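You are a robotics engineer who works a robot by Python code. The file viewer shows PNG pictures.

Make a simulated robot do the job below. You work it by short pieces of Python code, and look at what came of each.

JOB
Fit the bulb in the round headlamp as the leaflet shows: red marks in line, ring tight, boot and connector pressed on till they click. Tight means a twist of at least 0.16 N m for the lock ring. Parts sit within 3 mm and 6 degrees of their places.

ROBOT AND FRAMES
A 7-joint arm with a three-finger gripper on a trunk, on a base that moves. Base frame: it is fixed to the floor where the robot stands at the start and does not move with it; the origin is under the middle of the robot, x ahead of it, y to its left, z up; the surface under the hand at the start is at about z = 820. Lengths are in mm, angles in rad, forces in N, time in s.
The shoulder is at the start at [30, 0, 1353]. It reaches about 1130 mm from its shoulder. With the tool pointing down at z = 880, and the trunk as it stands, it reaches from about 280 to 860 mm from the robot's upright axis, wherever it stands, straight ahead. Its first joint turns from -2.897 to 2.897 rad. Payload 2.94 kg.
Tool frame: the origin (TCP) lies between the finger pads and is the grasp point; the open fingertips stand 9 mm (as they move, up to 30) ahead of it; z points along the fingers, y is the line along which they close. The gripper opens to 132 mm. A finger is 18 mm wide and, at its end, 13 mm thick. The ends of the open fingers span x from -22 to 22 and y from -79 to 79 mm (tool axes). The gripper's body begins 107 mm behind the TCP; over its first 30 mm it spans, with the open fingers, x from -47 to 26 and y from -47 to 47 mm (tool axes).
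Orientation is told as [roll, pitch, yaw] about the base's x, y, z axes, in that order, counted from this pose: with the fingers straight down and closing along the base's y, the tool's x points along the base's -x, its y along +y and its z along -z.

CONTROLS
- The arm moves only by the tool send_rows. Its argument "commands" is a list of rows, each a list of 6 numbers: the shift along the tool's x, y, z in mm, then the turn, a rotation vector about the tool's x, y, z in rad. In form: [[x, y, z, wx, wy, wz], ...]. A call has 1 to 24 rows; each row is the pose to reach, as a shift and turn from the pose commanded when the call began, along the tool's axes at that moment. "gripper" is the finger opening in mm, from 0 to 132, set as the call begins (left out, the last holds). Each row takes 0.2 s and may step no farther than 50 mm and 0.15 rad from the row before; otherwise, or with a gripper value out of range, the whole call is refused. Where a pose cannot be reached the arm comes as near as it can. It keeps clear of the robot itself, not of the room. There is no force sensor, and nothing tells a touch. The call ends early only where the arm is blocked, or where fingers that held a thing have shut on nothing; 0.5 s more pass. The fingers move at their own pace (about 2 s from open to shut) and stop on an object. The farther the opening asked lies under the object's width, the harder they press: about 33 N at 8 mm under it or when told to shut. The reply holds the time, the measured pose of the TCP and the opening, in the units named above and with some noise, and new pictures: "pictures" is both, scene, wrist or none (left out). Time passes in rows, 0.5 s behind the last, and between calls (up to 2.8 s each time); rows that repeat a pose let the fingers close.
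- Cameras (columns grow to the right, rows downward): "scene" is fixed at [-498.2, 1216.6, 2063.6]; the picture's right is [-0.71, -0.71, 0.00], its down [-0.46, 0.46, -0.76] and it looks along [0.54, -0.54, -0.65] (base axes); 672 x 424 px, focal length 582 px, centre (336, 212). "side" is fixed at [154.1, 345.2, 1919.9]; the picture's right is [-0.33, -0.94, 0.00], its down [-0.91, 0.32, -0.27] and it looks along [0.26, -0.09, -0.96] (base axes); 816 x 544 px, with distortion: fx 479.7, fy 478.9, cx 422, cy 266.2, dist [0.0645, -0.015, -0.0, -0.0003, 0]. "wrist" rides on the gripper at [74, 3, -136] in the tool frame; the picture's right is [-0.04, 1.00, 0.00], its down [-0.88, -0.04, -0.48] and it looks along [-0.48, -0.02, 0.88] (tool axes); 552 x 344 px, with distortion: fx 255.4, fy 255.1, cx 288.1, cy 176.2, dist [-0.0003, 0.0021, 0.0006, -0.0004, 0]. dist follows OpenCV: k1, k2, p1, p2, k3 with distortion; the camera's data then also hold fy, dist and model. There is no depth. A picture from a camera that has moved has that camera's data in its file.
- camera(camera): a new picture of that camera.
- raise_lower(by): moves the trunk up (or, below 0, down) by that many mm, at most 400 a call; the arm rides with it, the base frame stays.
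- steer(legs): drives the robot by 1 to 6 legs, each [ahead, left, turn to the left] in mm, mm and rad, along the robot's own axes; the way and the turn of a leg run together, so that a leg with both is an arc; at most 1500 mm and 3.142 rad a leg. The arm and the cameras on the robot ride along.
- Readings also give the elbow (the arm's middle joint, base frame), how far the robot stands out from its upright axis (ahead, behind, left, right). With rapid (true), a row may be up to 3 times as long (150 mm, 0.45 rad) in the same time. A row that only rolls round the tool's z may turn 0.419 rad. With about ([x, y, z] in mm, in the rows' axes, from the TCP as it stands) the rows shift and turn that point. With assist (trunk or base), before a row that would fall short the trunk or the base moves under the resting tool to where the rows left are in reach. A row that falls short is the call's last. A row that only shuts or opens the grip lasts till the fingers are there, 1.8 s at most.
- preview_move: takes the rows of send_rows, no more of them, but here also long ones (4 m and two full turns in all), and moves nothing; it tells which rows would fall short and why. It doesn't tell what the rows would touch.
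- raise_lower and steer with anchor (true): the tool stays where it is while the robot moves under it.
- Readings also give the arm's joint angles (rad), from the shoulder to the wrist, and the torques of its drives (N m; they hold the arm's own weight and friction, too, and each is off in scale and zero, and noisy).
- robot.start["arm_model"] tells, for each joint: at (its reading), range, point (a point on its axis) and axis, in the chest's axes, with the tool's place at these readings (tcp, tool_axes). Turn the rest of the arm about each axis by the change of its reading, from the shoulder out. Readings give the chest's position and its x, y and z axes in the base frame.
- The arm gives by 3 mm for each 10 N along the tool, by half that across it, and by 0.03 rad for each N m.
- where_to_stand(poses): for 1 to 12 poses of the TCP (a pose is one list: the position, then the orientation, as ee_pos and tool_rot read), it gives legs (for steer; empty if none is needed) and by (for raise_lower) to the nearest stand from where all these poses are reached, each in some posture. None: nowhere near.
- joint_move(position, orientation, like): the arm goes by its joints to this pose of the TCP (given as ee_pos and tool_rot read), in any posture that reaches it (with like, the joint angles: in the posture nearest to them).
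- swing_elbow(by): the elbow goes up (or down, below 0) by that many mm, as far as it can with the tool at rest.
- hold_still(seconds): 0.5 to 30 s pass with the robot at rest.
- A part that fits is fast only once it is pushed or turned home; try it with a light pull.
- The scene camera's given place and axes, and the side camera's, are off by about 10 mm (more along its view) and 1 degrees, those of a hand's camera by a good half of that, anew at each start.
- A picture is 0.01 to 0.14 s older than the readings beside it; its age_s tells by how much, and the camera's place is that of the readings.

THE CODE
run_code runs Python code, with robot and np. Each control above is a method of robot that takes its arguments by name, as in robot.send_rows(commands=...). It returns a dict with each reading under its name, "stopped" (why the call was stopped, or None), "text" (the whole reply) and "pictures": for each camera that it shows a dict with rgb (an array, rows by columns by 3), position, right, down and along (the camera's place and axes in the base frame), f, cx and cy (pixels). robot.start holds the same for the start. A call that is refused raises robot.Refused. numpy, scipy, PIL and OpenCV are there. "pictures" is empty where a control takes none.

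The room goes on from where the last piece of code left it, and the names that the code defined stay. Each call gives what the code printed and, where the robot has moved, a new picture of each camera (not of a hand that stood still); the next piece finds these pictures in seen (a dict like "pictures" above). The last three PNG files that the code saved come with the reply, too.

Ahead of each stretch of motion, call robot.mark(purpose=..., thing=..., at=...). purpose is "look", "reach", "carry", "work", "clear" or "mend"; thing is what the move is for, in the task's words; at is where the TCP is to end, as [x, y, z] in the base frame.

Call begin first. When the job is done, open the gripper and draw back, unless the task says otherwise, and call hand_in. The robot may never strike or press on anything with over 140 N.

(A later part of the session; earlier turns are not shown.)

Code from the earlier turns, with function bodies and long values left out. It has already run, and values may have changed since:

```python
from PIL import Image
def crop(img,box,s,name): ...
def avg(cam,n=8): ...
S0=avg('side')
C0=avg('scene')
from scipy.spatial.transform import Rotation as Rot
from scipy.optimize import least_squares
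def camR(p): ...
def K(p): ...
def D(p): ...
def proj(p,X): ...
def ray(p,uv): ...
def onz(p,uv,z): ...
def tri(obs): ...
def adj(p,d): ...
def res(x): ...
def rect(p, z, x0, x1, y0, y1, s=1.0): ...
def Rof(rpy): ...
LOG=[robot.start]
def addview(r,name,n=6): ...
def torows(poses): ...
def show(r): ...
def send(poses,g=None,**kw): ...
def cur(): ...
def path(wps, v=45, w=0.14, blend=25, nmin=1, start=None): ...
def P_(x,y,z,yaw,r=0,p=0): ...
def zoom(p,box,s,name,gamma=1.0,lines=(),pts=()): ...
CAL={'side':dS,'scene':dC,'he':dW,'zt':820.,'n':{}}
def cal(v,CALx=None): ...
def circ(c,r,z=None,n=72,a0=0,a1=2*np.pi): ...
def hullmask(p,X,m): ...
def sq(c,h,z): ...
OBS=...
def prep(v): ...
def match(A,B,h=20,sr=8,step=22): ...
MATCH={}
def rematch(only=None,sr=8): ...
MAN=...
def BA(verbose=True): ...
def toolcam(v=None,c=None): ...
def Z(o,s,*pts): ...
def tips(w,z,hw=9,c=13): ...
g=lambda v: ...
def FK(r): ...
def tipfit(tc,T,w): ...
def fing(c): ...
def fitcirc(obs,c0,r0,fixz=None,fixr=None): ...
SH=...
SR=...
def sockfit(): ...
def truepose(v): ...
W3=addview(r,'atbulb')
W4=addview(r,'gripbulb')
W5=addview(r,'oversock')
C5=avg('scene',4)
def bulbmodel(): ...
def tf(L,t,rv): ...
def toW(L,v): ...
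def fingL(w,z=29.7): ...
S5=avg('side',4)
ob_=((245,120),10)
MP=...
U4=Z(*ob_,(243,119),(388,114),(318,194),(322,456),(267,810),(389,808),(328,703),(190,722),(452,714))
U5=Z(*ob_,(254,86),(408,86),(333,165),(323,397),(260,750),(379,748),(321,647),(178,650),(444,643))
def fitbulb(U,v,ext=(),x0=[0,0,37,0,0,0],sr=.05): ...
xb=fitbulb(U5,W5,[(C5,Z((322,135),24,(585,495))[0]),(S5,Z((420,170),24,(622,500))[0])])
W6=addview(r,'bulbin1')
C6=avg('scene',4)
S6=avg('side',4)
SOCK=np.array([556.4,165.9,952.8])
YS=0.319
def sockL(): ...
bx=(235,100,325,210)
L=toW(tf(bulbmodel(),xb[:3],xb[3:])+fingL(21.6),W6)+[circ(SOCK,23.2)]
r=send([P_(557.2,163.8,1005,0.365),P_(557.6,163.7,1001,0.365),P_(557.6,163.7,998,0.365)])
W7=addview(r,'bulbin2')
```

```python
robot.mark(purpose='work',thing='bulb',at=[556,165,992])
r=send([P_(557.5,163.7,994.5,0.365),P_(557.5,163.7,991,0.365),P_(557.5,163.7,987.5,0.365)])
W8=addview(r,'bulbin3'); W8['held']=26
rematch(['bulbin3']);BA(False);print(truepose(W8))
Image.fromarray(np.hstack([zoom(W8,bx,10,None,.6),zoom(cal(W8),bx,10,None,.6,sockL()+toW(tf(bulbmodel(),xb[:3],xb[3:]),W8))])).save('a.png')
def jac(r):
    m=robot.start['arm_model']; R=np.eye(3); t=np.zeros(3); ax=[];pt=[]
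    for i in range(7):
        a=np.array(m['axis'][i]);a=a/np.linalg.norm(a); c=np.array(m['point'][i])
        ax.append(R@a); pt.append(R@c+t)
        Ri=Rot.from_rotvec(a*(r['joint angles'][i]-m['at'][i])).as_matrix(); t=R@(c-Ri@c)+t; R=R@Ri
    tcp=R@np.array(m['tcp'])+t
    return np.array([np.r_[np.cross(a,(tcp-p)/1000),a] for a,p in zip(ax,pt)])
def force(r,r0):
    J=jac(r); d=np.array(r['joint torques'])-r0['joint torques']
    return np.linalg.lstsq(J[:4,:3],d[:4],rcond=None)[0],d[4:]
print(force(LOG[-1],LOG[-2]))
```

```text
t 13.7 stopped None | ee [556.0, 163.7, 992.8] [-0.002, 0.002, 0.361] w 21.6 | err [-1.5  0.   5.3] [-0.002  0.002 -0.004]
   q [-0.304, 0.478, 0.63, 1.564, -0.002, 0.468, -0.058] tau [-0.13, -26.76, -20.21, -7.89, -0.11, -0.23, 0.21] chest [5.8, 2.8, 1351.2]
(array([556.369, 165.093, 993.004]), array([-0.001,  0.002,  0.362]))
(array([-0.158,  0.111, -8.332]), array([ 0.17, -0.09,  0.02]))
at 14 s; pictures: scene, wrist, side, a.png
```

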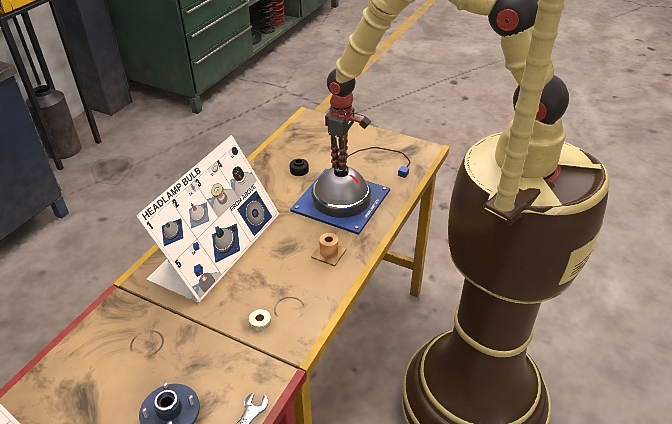

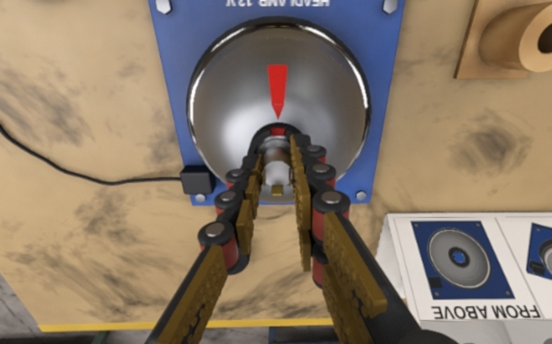

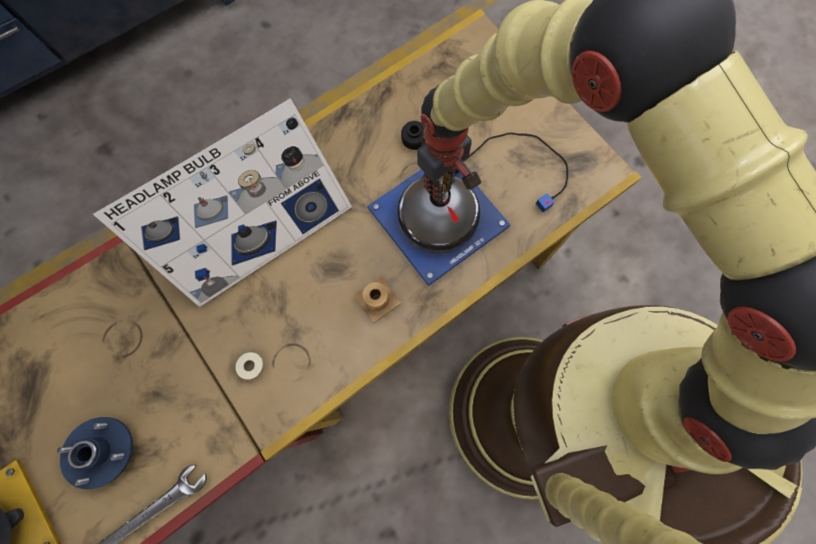

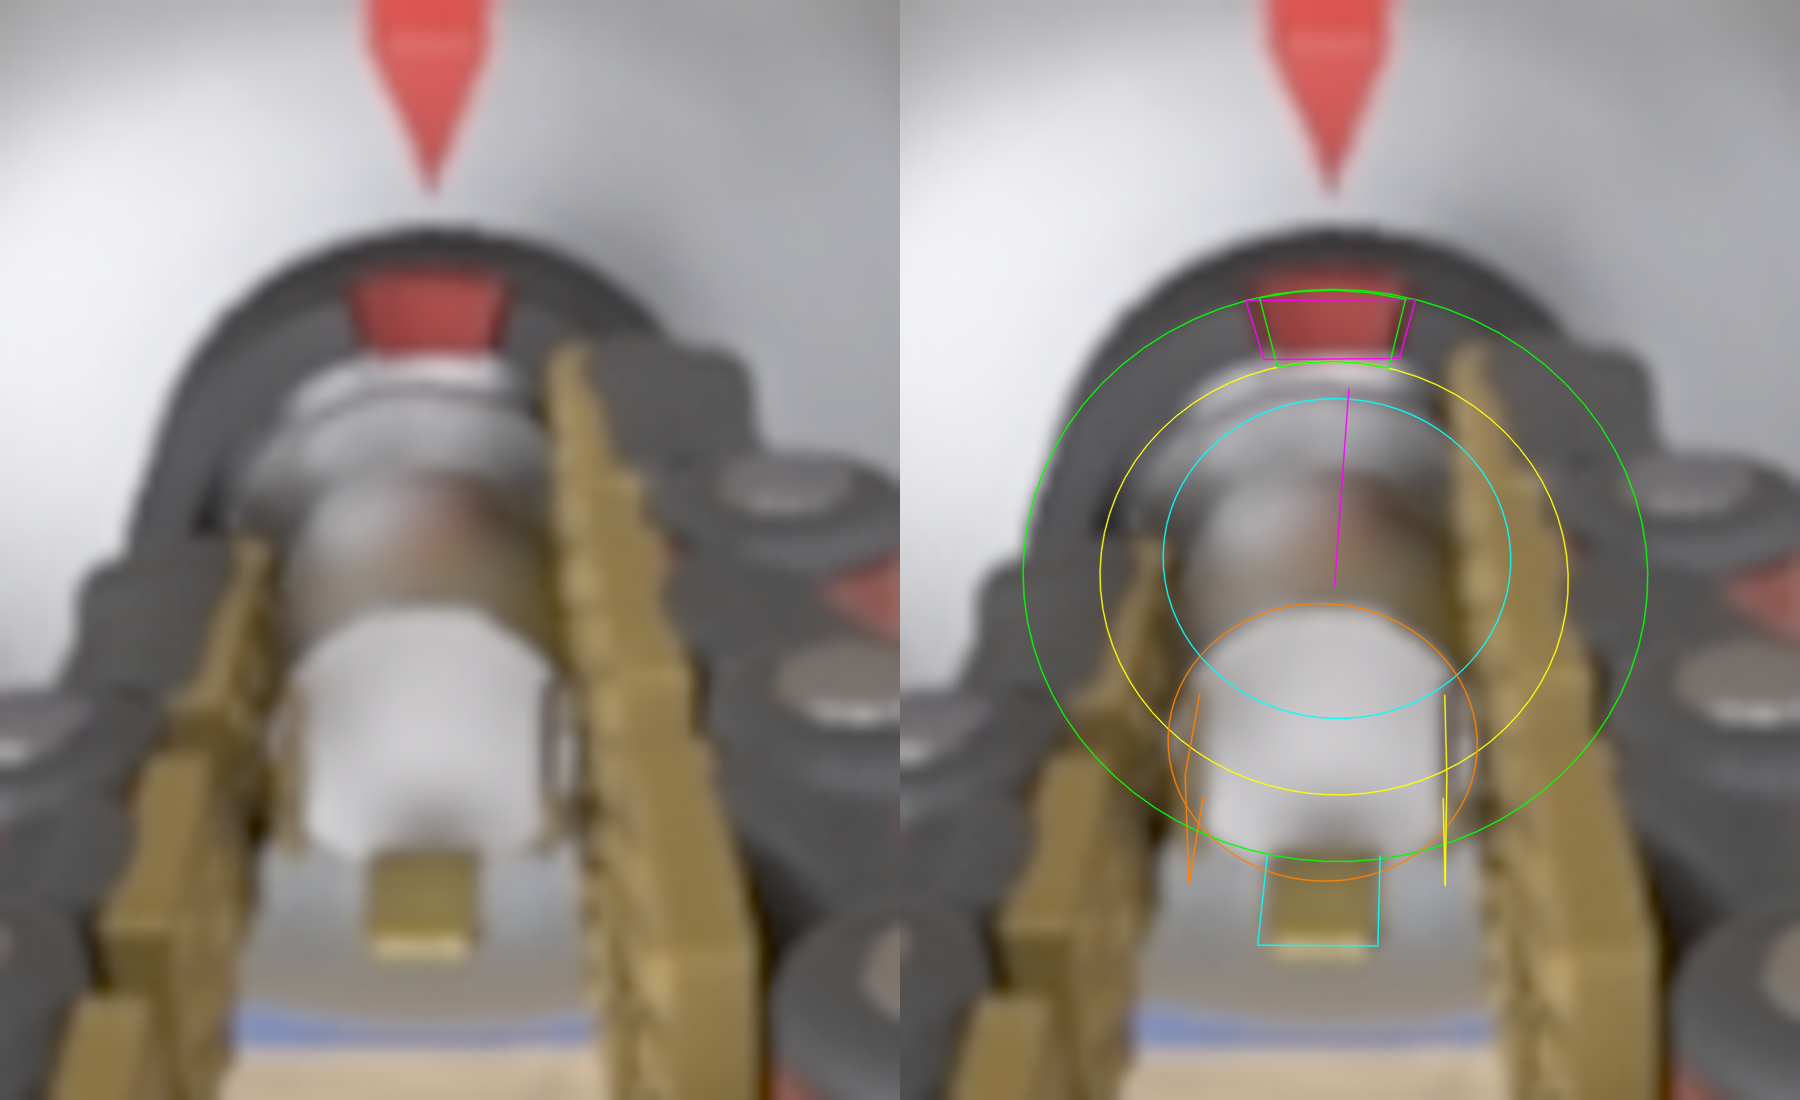

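```python
robot.mark(purpose='clear',thing='bulb',at=[556,165,1030])
r=send([P_(557.5,163.7,990.5,0.365)],g=44)
W9=addview(r,'bulbfree')
Image.fromarray(zoom(W9,(225,100,335,215),10,None,.6)).save('a.png')
zoom(W3,(410,270,480,325),14,'b.png')
Image.fromarray(np.hstack([zoom(S0,(229,346,269,386),18,None),zoom(C0,(240,299,280,339),18,None,2)])).save('c.png')
```

```text
t 14.6 stopped None | ee [555.8, 164.5, 991.7] [-0.002, 0.004, 0.361] w 44.0 | err [-1.7  0.8  1.2] [-0.002  0.004 -0.004]
   q [-0.304, 0.476, 0.63, 1.566, -0.003, 0.466, -0.056] tau [-0.06, -31.61, -23.68, -9.16, -0.12, -0.32, 0.18] chest [7.5, 3.3, 1351.4]
at 15 s; pictures: scene, wrist, side, a.png, b.png, c.png
```

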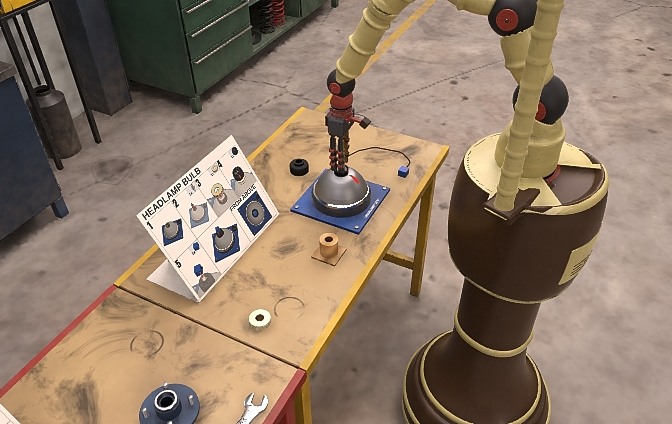

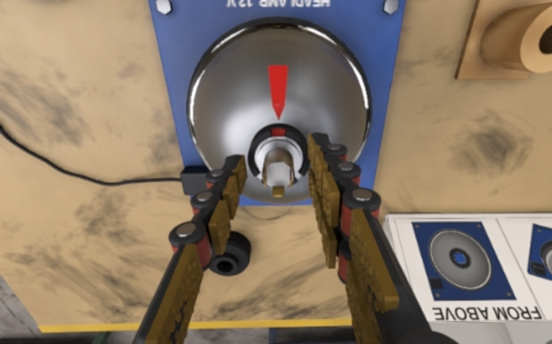

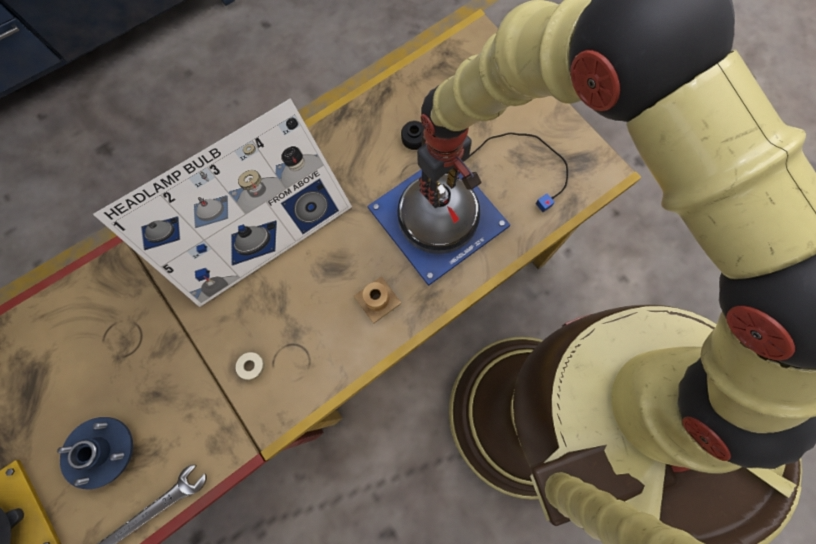

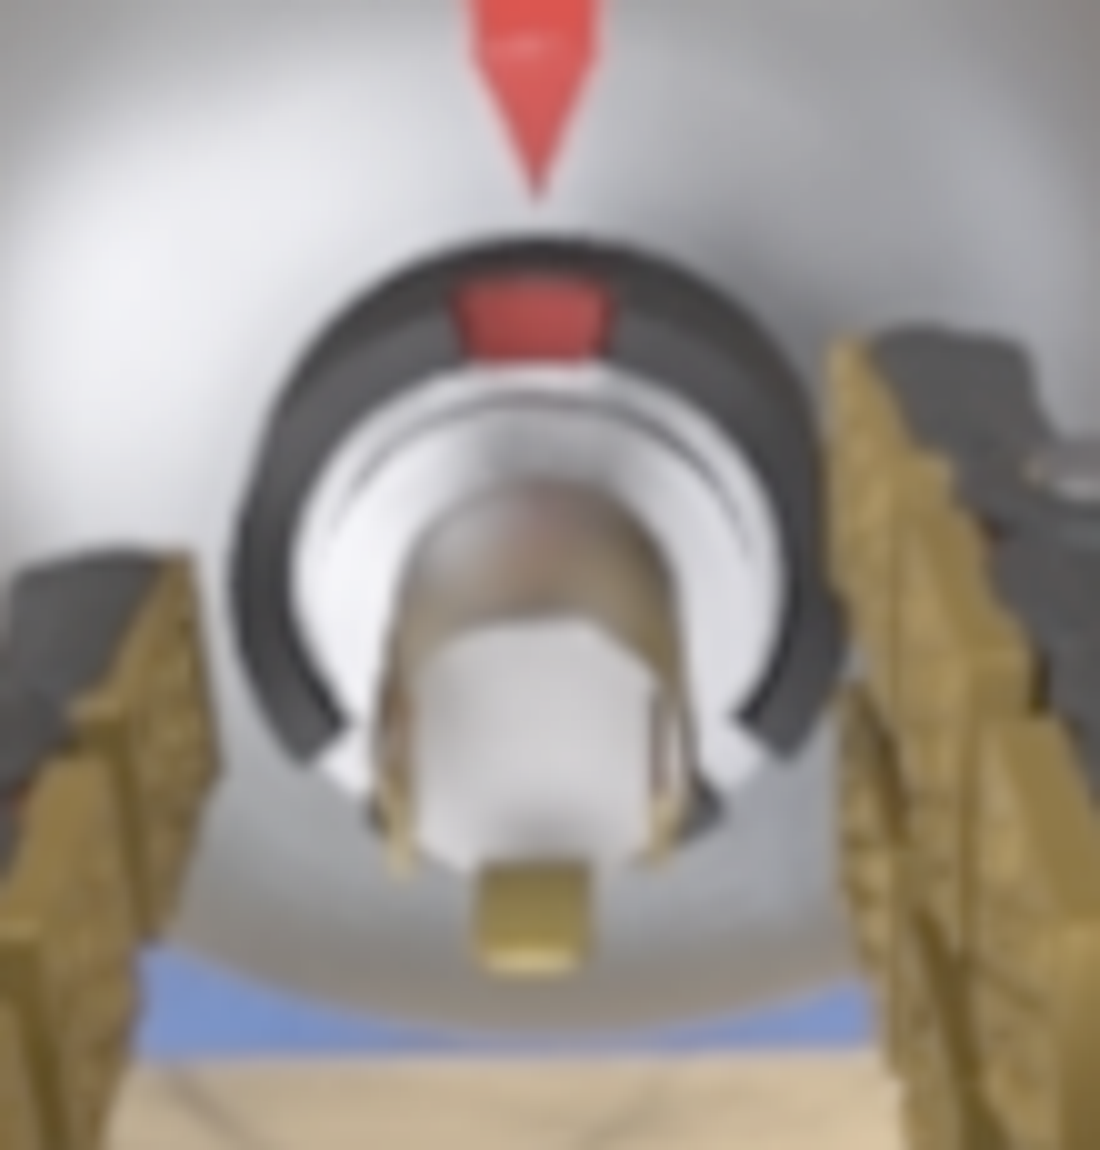

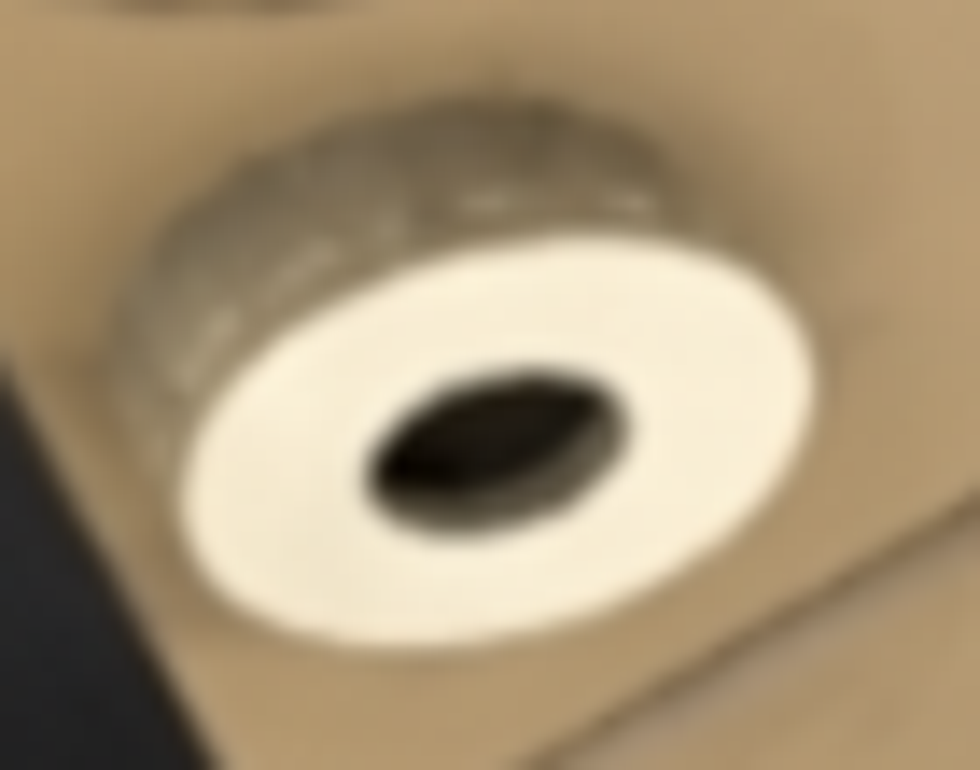

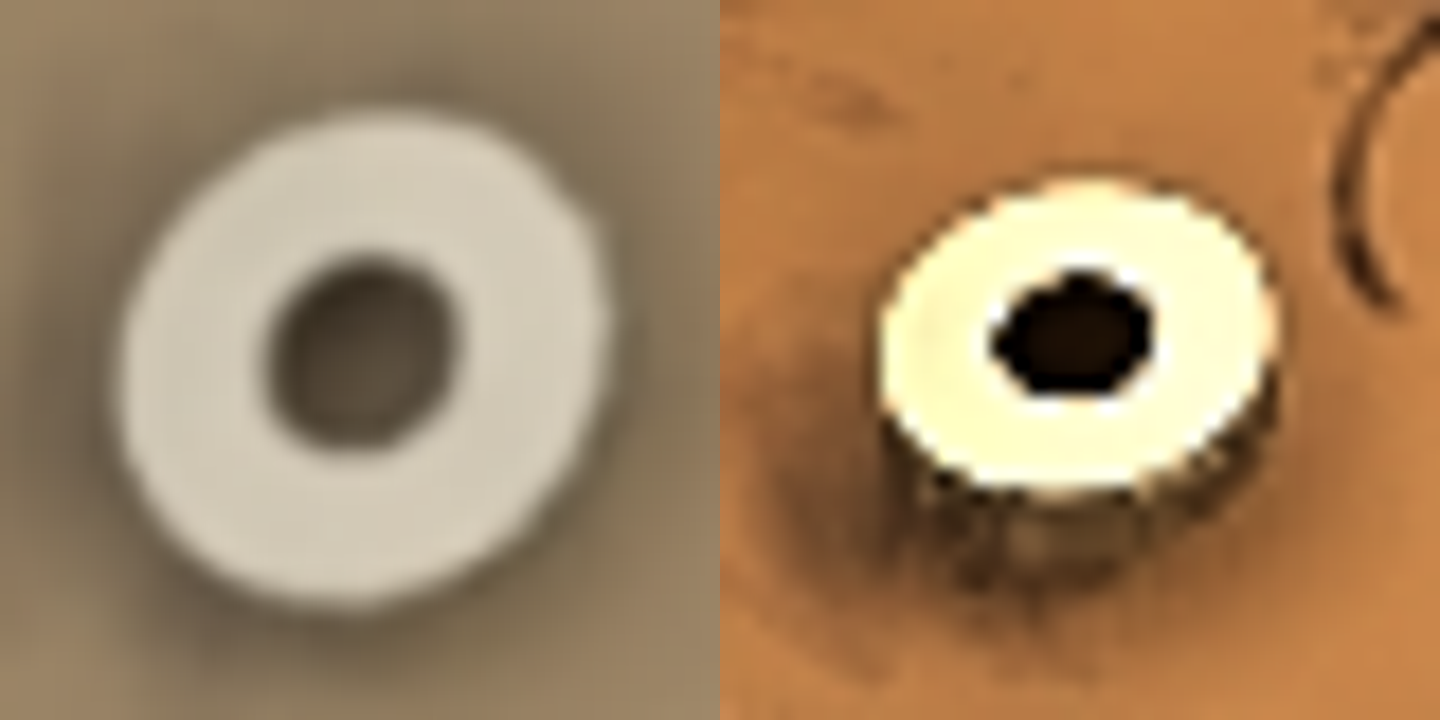

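```python
from scipy.ndimage import map_coordinates,gaussian_filter1d
def edges(p,c,r,sign,angs=None,span=3,ch=None,Rm=None,thr=6):
    # sign +1: brighter outside
    img=p['rgb'].astype(float); g=img.mean(2) if ch is None else img@np.array(ch,float)
    angs=np.radians(np.arange(0,360,10) if angs is None else angs); rs=np.linspace(r-span,r+span,61); out=[]
    for a in angs:
        X=np.c_[rs*np.cos(a),rs*np.sin(a),0*rs]
        if Rm is not None: X=X@Rm.T
        uv=proj(p,np.array(c[:3])+X); pr=map_coordinates(g,[uv[:,1]-.5,uv[:,0]-.5],order=3,mode='nearest')
        d=gaussian_filter1d(pr,3,order=1,mode='nearest')*sign; i=d.argmax()
        if 3<i<57 and d[i]/np.linalg.norm(uv[1]-uv[0])>thr: out.append(uv[i])
    return np.array(out)
rematch(['bulbfree']);BA(False)
c,_=tri([(cal(W3),Z((410,270),14,(497,452))[0]),(cal(S0),Z((229,346),18,(363,357))[0]),(cal(C0),Z((240,299),18,(358,335))[0])]);print(c,_)
vs=[cal(W3),cal(W4),cal(S0)]
RING=fitcirc([(p,edges(p,c,30,-1,ch=[0,0,1],span=5)) for p in vs],c,30);print(RING)
print(fitcirc([(p,edges(p,c,12,1,ch=[0,0,1],span=5)) for p in vs],c,12))
print('bottom',onz(cal(W3),Z((410,270),14,(480,92),(250,152),(110,340)),CAL['zt'])-RING[0][:3])
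p9=cal(W9);print(truepose(W9))
ang=np.r_[np.arange(85,180,8),np.arange(220,325,8)]
print('flange',fitcirc([(p9,edges(p9,[556.4,165.9,949.5],18,-1,ang))],[556,166,949.5],18,fixz=949.5))
print('prong',onz(p9,Z((225,100),10,(475,978),(590,978),(402,880),(657,872)),988.5))
print('rim corners',onz(p9,Z((225,100),10,(303,768),(790,765),(350,718),(730,715),(447,305),(620,305)),952.8))
```

```text
[349.964 678.318 834.942] [array([0.1, 0.1]), array([ 0.1, -0.1]), array([0. , 0.1])]
(array([350.044, 678.518, 834.505,  29.135]), np.float64(0.24))
(array([350.044, 678.495, 834.982,  11.711]), np.float64(0.19))
bottom [[-15.932 -24.22  -16.667]
 [  5.083 -29.015 -16.667]
 [ 25.929 -10.999 -16.667]]
(array([556.265, 164.748, 991.983]), array([-0.002,  0.004,  0.361]))
flange (array([556.937, 165.896, 949.5  ,  18.2  ]), np.float64(0.13))
prong [[567.613 165.405 988.5  ]
 [565.405 172.417 988.5  ]
 [562.036 158.983 988.5  ]
 [556.674 174.021 988.5  ]]
rim corners [[575.421 152.683 952.8  ]
 [563.833 188.321 952.8  ]
 [570.176 154.98  952.8  ]
 [561.162 182.483 952.8  ]
 [536.733 152.877 952.8  ]
 [533.004 164.451 952.8  ]]
at 15 s; pictures: none, as the robot has not moved
```

```python
SOCK=np.array([556.7,165.9,952.8])
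for v in (W4,W7,W8): v['skip']=True
for k in list(MATCH):
    if any(n in k for n in('gripbulb','bulbin2','bulbin3')): del MATCH[k]
OBS[3]=np.r_[circ([350,678],45,820),circ([350,678],45,840)]
robot.mark(purpose='reach',thing='lock ring',at=[350,678.5,850])
ps=path([P_(557.5,163.7,1045,0.42),P_(385,592,985,1.75),P_(350,677.5,890,1.95)],v=46,w=.145,blend=30)
print(len(ps),robot.preview_move(commands=torows(ps+[P_(350,678,848,1.95)]))['text'])
r=send(ps,g=78)
W10=addview(r,'overring')
rematch(['overring']);BA(2);print(truepose(W10))
p=cal(W10);print(fitcirc([(p,edges(p,c,29,-1,ch=[0,0,1],span=4))],c,30,fixz=834.7),fitcirc([(p,edges(p,c,12,1,ch=[0,0,1],span=4))],c,12,fixz=834.7))
zoom(W10,(0,0,552,344),2.5,'a.png')
```

```text
16 every row is in reach
t 18.2 stopped None | ee [347.8, 678.9, 892.1] [0.002, 0.004, 1.952] w 78.1 | err [-2.2  1.4  2.1] [0.002 0.004 0.002]
   q [-1.133, 1.096, 0.379, 0.901, -0.002, 0.764, -0.817] tau [0.3, -42.05, -27.27, -12.63, -0.13, -0.14, 0.14] chest [5.4, 10.8, 1351.2]
('side', 'scene') 67 0.15
('side', 'start') 38 0.1
('side', 'passlamp') 41 0.1
('scene', 'start') 26 0.19
('scene', 'passlamp') 35 0.19
('start', 'passlamp') 29 0.09
('side', 'overbulb') 11 0.16
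('scene', 'overbulb') 10 0.12
('passlamp', 'overbulb') 4 0.08
('side', 'atbulb') 5 0.16
('scene', 'atbulb') 5 0.19
('side', 'oversock') 55 0.11
('scene', 'oversock') 37 0.22
('start', 'oversock') 35 0.12
('passlamp', 'oversock') 43 0.11
('overbulb', 'oversock') 5 0.1
('side', 'bulbin1') 51 0.12
('scene', 'bulbin1') 28 0.18
('start', 'bulbin1') 32 0.13
('passlamp', 'bulbin1') 41 0.13
('oversock', 'bulbin1') 58 0.09
('side', 'bulbfree') 37 0.1
('scene', 'bulbfree') 23 0.2
('start', 'bulbfree') 23 0.09
('passlamp', 'bulbfree') 33 0.09
('oversock', 'bulbfree') 45 0.11
('bulbin1', 'bulbfree') 48 0.11
('scene', 'overring') 5 0.42
boltA [487.31   27.973 834.108] 0.32
boltB [418.391 234.745 834.383] 0.32
redtip [531.989 157.594 936.222] 0.29
boltC [625.594 303.467 833.525] 0.25
tab [394.06  350.745 881.584] 0.23
h1 [454.541 343.013 825.179] 0.32
h2 [354.405 392.712 826.259] 0.35
boltD [695.919  95.867 830.375] 0.09
he [ 4.647 -3.999 -0.356] [ 9.68  19.503  9.95 ] sd [0.305 0.59  0.824] [1.148 0.985 1.081] zt 818.3276435925994 1.0393102040999798
   start [0.341 0.179 0.091] [ 0.326 -0.122 -0.97 ]
   passlamp [ 0.733 -0.219  0.042] [-0.97   0.443  0.328]
   overbulb [-0.3    0.499  0.063] [ 0.175 -0.175 -0.434]
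   atbulb [ 0.414 -0.3    0.197] [ 0.514 -0.035 -0.335]
   oversock [-0.871 -0.116 -0.006] [ 0.262 -0.39   1.006]
   bulbin1 [-0.37   0.236 -0.817] [ 0.526  0.925 -0.602]
   bulbfree [-0.127 -0.433  0.382] [0.083 0.126 0.909]
   overring [0.208 0.139 0.065] [ 0.057 -0.211  0.123]
(array([347.682, 677.991, 891.555]), array([0.002, 0.005, 1.952]))
(array([349.6  , 677.754, 834.7  ,  28.884]), np.float64(0.12)) (array([349.542, 677.828, 834.7  ,  12.142]), np.float64(0.08))
at 18 s; pictures: scene, wrist, side, a.png
```

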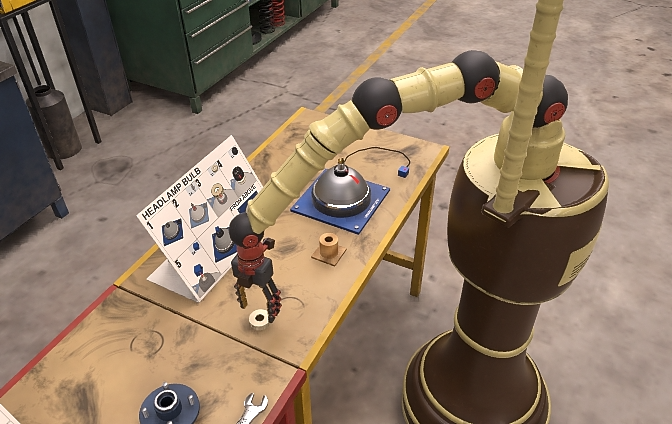

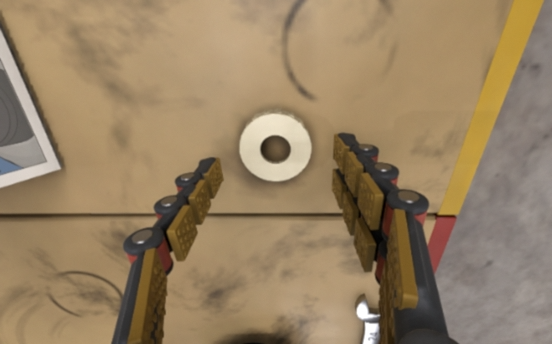

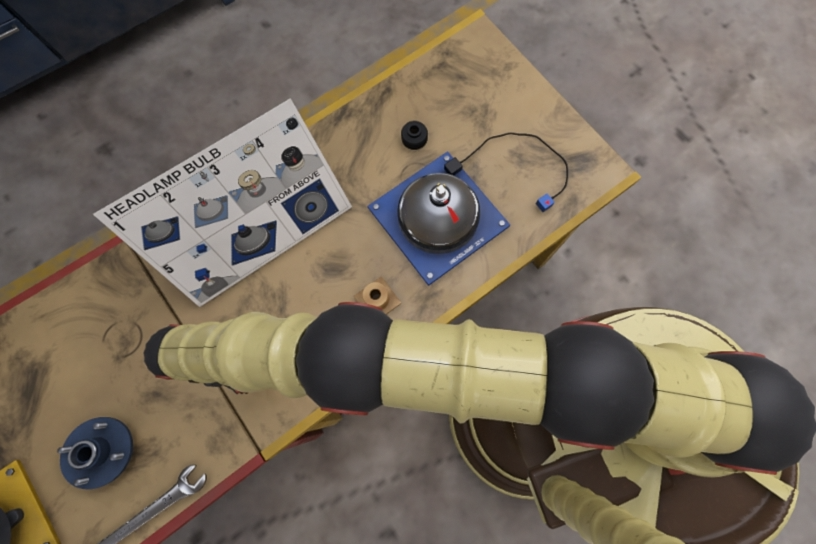

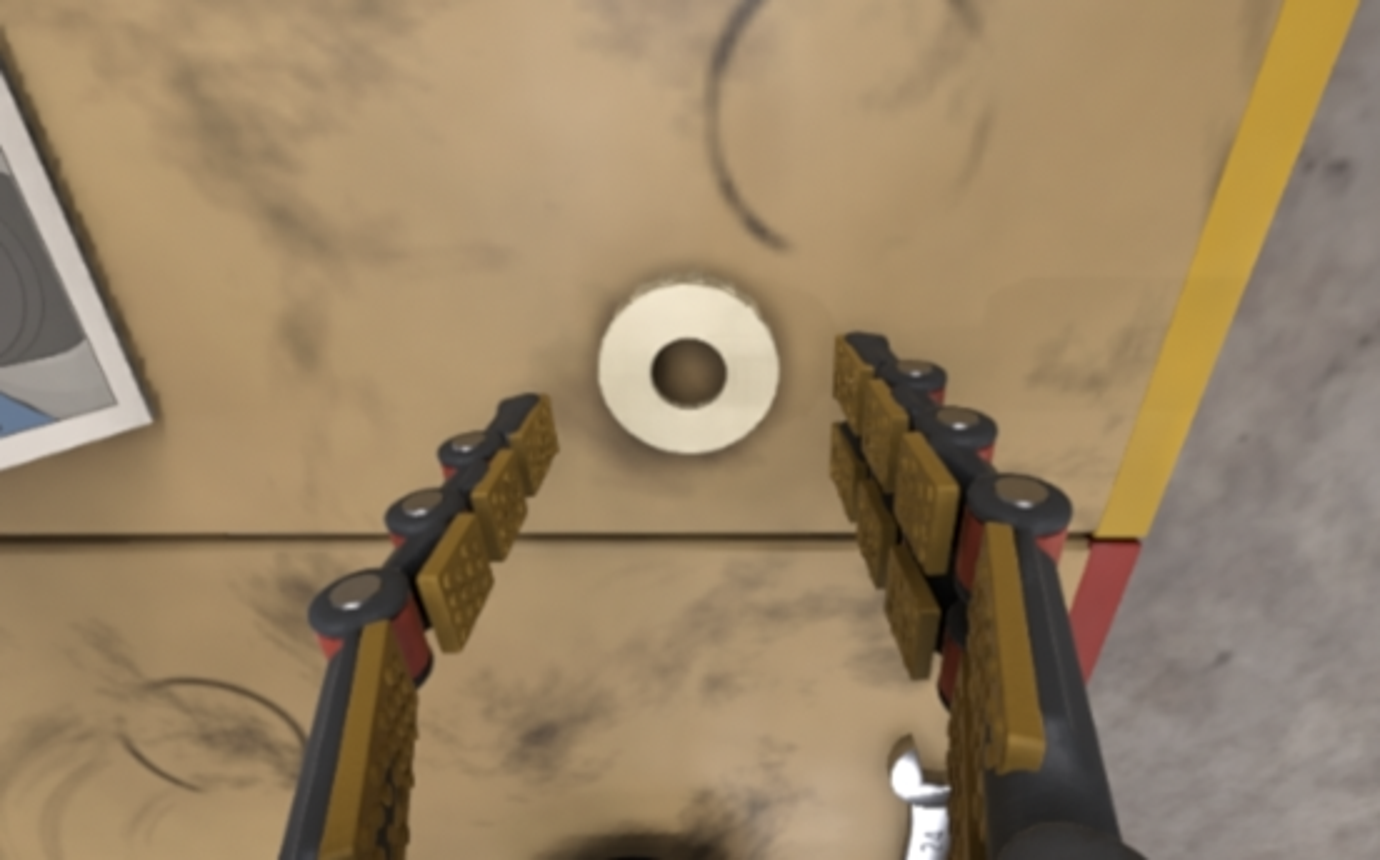

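```python
r=send(path([P_(351.5,677.7,848.2,1.95)],v=20))
W11=addview(r,'atring')
def ringtool(v,z0,show_=True):
    tc=toolcam(v); c0=np.array([0,0,z0])
    for it in range(2):
        a=fitcirc([(tc,edges(tc,c0,12,1,ch=[0,0,1],span=4))],c0,12,fixz=z0); c0=a[0][:3]
    b=fitcirc([(tc,edges(tc,c0,29,-1,np.r_[-60:50:6,135:240:6],ch=[0,0,1],span=2.5))],c0,29,fixz=z0)
    print('hole',a,'outer',b); return a[0],b[0]
MAN['ringc']={'atbulb':tuple(proj(cal(W3),fitcirc([(cal(W3),edges(cal(W3),c,12,1,ch=[0,0,1],span=5))],c,12,fixz=834.7)[0][:3])[0]),'side':tuple(Z((229,346),18,(363,357))[0]),'scene':tuple(Z((240,299),18,(358,335))[0])}
for v in(W10,W11):
    p=cal(v); MAN['ringc'][v['name']]=tuple(proj(p,fitcirc([(p,edges(p,c,12,1,ch=[0,0,1],span=4))],c,12,fixz=834.7)[0][:3])[0])
rematch(['atring']);BA();t,e=truepose(W11);print(t,e)
ringtool(W11,t[2]-834.7)
zoom(W11,(190,95,370,235),7,'a.png')
```

```text
t 19.5 stopped None | ee [350.1, 678.5, 850.1] [0.002, 0.003, 1.951] w 78.1 | err [-1.4  0.8  1.9] [0.002 0.003 0.001]
   q [-1.129, 1.183, 0.368, 0.841, 0.0, 0.742, -0.82] tau [0.51, -43.16, -27.01, -12.22, -0.18, -0.27, 0.12] chest [5.5, 10.3, 1351.2]
boltA [487.287  27.875 834.135] 0.32
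boltB [418.278 234.612 834.409] 0.32
redtip [531.885 157.512 936.25 ] 0.29
boltC [625.441 303.478 833.527] 0.27
tab [393.872 350.582 881.62 ] 0.22
h1 [454.36  342.904 825.202] 0.32
h2 [354.19  392.529 826.288] 0.36
boltD [695.863  95.879 830.409] 0.09
ringc [349.546 677.506 835.552] 0.23
he [ 4.528 -4.104 -0.428] [ 9.582 19.818  9.478] sd [0.301 0.575 0.823] [1.107 0.936 1.005] zt 818.3591828896064 1.0190070427273468
   start [0.48  0.167 0.077] [ 0.273 -0.166 -1.056]
   passlamp [ 0.722 -0.227  0.042] [-1.016  0.436  0.312]
   overbulb [-0.471  0.474  0.056] [ 0.121 -0.077 -0.369]
   atbulb [ 0.22  -0.333  0.206] [ 0.562  0.025 -0.054]
   oversock [-0.904 -0.097 -0.001] [ 0.227 -0.409  0.995]
   bulbin1 [-0.401  0.256 -0.812] [ 0.49   0.907 -0.607]
   bulbfree [-0.154 -0.411  0.387] [0.05  0.108 0.904]
   overring [0.052 0.175 0.047] [ 0.067 -0.084  0.081]
   atring [ 0.488 -0.015  0.014] [ 0.003 -0.153  0.051]
[349.931 677.922 849.831] [0.001 0.001 1.949]
hole (array([-0.318,  0.535, 15.131, 12.226]), np.float64(0.09)) outer (array([-0.061,  0.419, 15.131, 28.943]), np.float64(0.11))
at 20 s; pictures: scene, wrist, side, a.png
```

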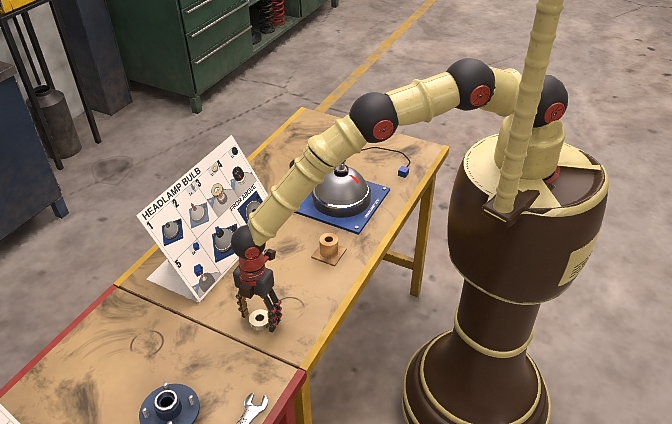

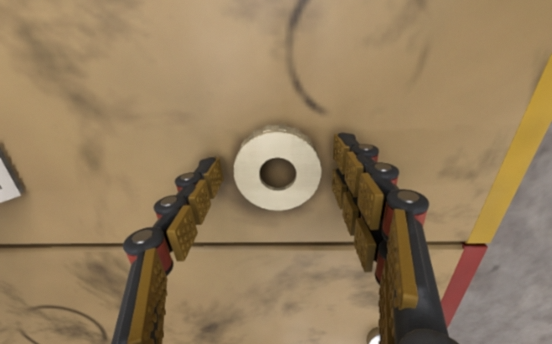

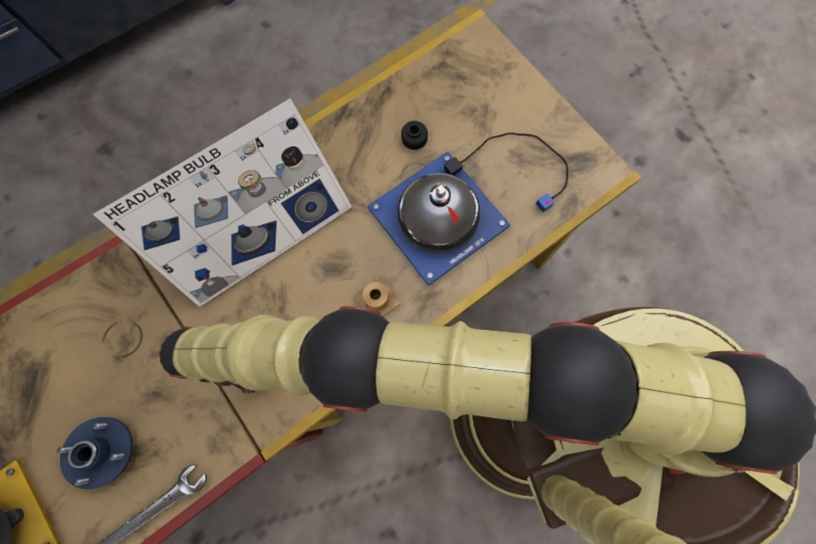

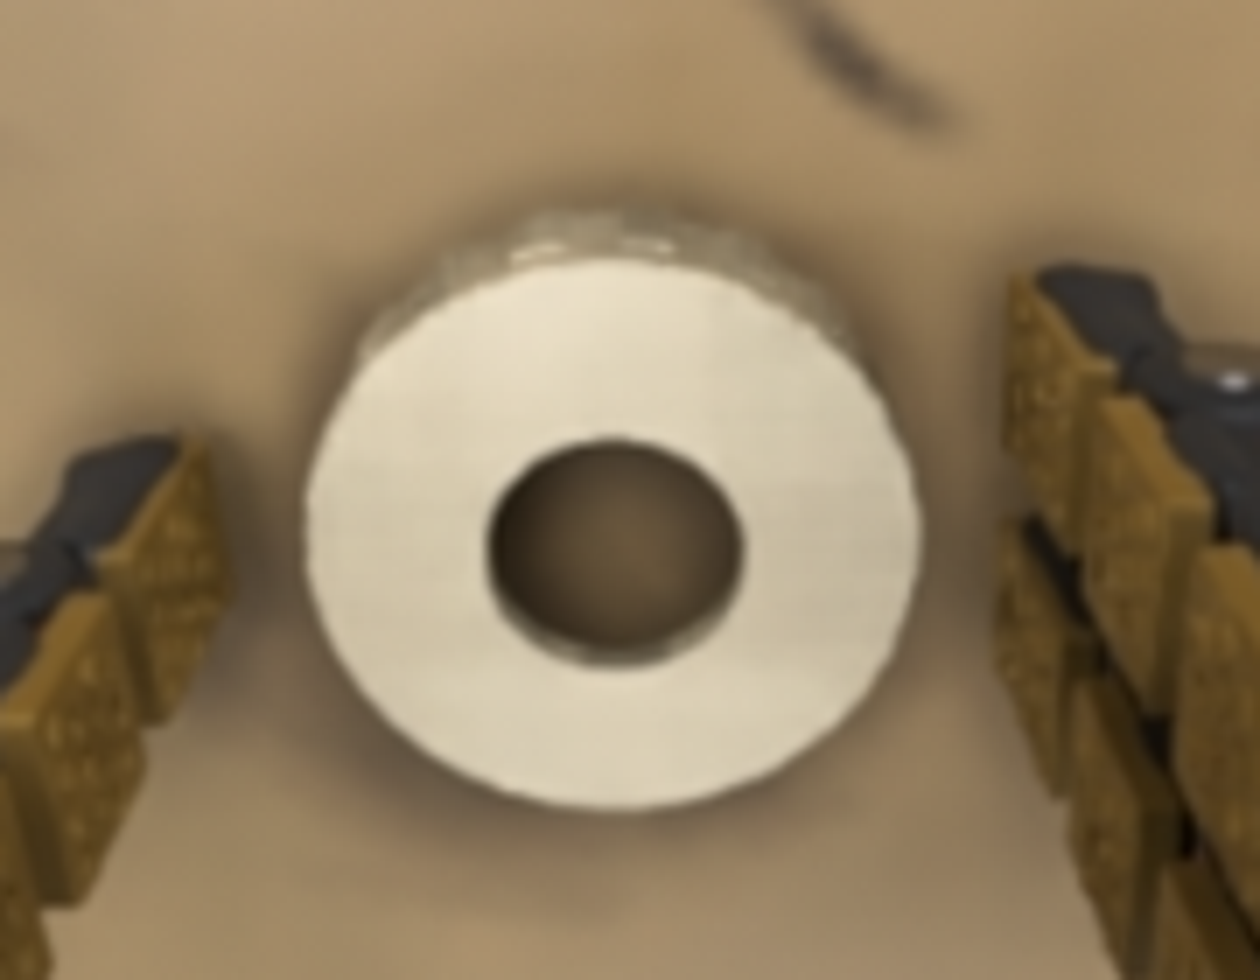

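```python
r=send([cur()]*2,g=46)
W12=addview(r,'gripring');W12['skip']=True
ringtool(W12,15)
zoom(W12,(190,95,370,235),7,'a.png')
ps=path([P_(351.5,677.7,900,2.0),P_(500,305,1035,2.85),P_(557.5,164.3,1028,3.13)],v=46,w=.145,blend=40)
print(len(ps),robot.preview_move(commands=torows(ps+[P_(557,165,970,3.13)]))['text']);print(np.array(ps)[:,[0,1,2,5]])
```

```text
t 21.1 stopped None | ee [349.7, 678.3, 849.7] [0.003, 0.003, 1.951] w 56.4 | err [-1.8  0.6  1.5] [0.003 0.003 0.001]
   q [-1.131, 1.185, 0.368, 0.841, 0.0, 0.744, -0.819] tau [0.4, -42.71, -26.98, -12.62, -0.19, -0.21, 0.13] chest [5.5, 10.3, 1351.2]
hole (array([-0.377,  0.284, 15.   , 12.227]), np.float64(0.08)) outer (array([-0.125,  0.259, 15.   , 29.019]), np.float64(0.11))
16 every row is in reach
[[ 351.5    677.7    865.382    1.967]
 [ 355.131  668.586  897.038    2.015]
 [ 369.21   633.253  916.1      2.101]
 [ 384.279  595.432  929.799    2.188]
 [ 399.349  557.61   943.499    2.274]
 [ 414.419  519.789  957.199    2.36 ]
 [ 429.488  481.968  970.898    2.446]
 [ 444.558  444.147  984.598    2.533]
 [ 459.627  406.326  998.298    2.619]
 [ 474.697  368.505 1011.997    2.705]
 [ 489.803  330.61  1025.441    2.791]
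 [ 505.582  291.431 1032.845    2.876]
 [ 521.787  251.687 1032.348    2.956]
 [ 538.02   211.966 1030.371    3.035]
 [ 551.007  180.189 1028.79     3.098]
 [ 557.5    164.3   1028.       3.13 ]]
at 21 s; pictures: scene, wrist, side, a.png
```

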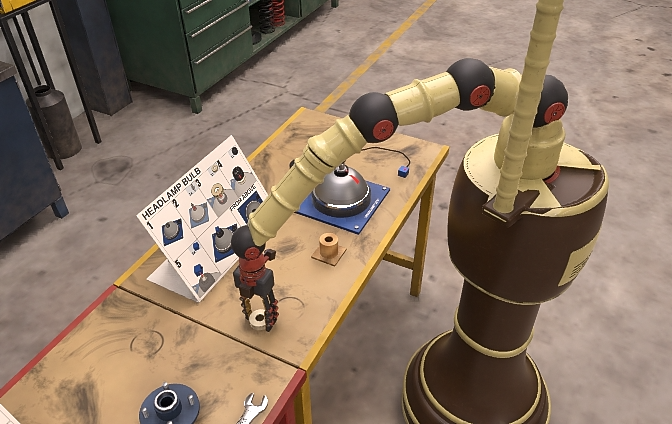

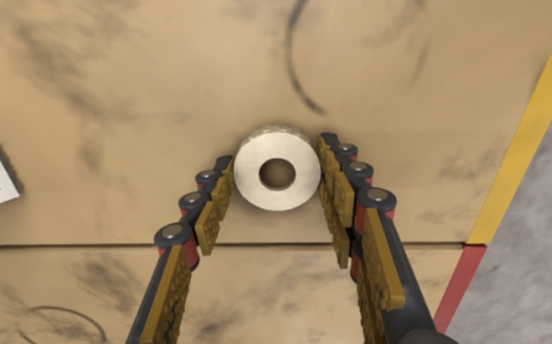

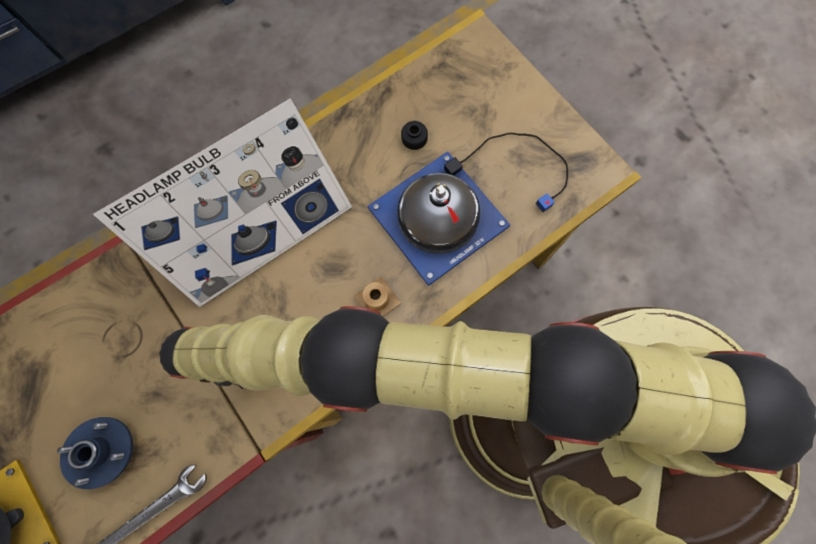

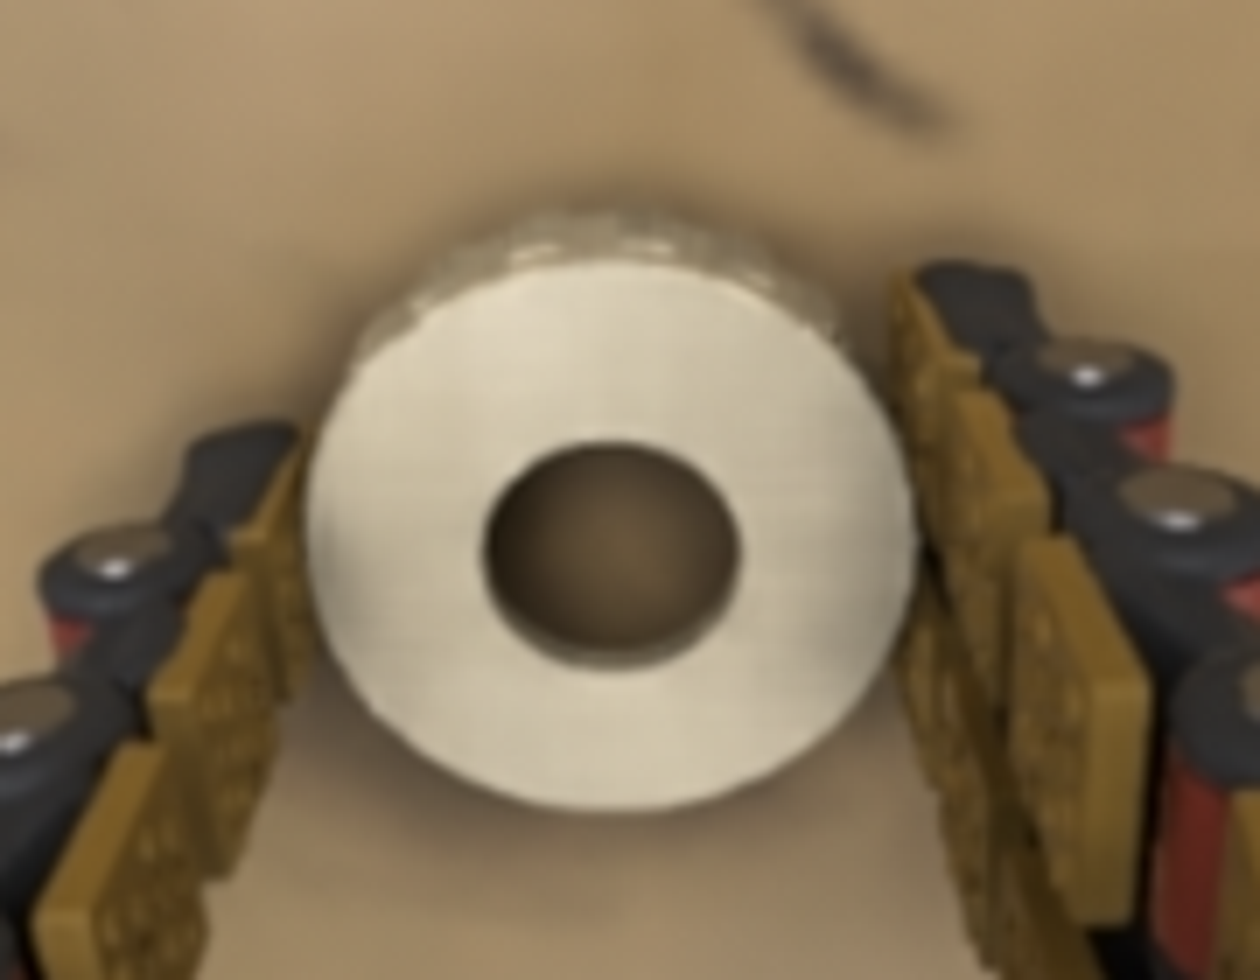

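```python
robot.mark(purpose='carry',thing='lock ring',at=[556.6,165.8,981])
ps=path([P_(351.5,677.7,900,2.0),P_(500,305,1037,2.85),P_(557.3,164.3,1030,3.13)],v=46,w=.145,blend=40)
r=send(ps);print(r['text'])
W13=addview(r,'ringover');W13['held']=33
ringtool(W13,15)
rematch(['ringover']);BA();print(truepose(W13))
zoom(cal(W13),(160,0,400,235),5,'a.png',.8,sockL())
```

```text
t 24.8 stopped None | ee [555.2, 164.3, 1029.6] [0.003, -0.002, 3.136] w 56.4 | err [-2.1  0.  -0.4] [ 0.003 -0.002  0.006]
   q [-0.302, 0.401, 0.63, 1.581, 0.0, 0.527, -2.831] tau [0.39, -30.79, -24.08, -9.98, -0.22, -0.31, 0.21] chest [7.1, 3.3, 1351.2]
clock: 24.8
ee_pos: [555.2, 164.3, 1029.6]
tool_rot: [0.003, -0.002, 3.136]
width: 56.4
joint angles: [-0.302, 0.401, 0.63, 1.581, 0.0, 0.527, -2.831]
joint torques: [0.39, -30.79, -24.08, -9.98, -0.22, -0.31, 0.21]
elbow: [318.6, 88.9, 1639.3]
joints allow a turn about the tool's z of: [5.76, -0.175]
trunk travel left (down, up): [-416.0, 124.0]
robot x, y, heading: [6.8, 0.3, 0.0]
stands out: [652.0, 270.0, 289.0, 270.0]
chest position: [7.1, 3.3, 1351.2]
chest axes: [[1.0, 0.0, -0.005], [0.0, 1.0, -0.0023], [0.005, 0.0023, 1.0]]
hole (array([-0.226,  0.186, 15.   , 12.238]), np.float64(0.85)) outer (array([-0.014,  0.406, 15.   , 29.011]), np.float64(0.21))
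boltA [486.963  27.448 834.212] 0.33
boltB [418.163 234.185 834.488] 0.36
redtip [531.658 156.97  936.328] 0.3
boltC [625.333 302.829 833.535] 0.26
tab [393.894 350.132 881.672] 0.22
h1 [454.344 342.404 825.252] 0.34
h2 [354.253 392.11  826.353] 0.35
boltD [695.523  95.233 830.439] 0.09
ringc [349.928 677.201 835.528] 0.22
he [ 4.218 -4.333 -0.558] [ 9.741 19.521 10.477] sd [0.252 0.522 0.815] [0.875 0.801 0.918] zt 818.4060329610616 0.9887888491102858
   start [ 0.414  0.116 -0.004] [ 0.123 -0.015 -0.802]
   passlamp [ 0.739 -0.308 -0.031] [-1.068  0.348  0.471]
   overbulb [-0.578  0.49   0.015] [ 0.136 -0.145 -0.344]
   atbulb [ 0.149 -0.334  0.194] [0.551 0.025 0.012]
   oversock [-0.889 -0.238 -0.081] [ 0.186 -0.501  1.139]
   bulbin1 [-0.405  0.13  -0.879] [ 0.447  0.803 -0.467]
   bulbfree [-0.167 -0.545  0.328] [ 0.024 -0.007  1.058]
   overring [0.015 0.068 0.028] [ 0.024 -0.048  0.034]
   atring [ 0.443 -0.137 -0.007] [-0.016 -0.13   0.021]
   ringover [0.306 0.751 0.452] [-0.549 -0.265 -1.509]
(array([ 556.109,  164.129, 1030.292]), array([ 0.001, -0.001,  3.133]))
at 25 s; pictures: scene, wrist, side, a.png
```

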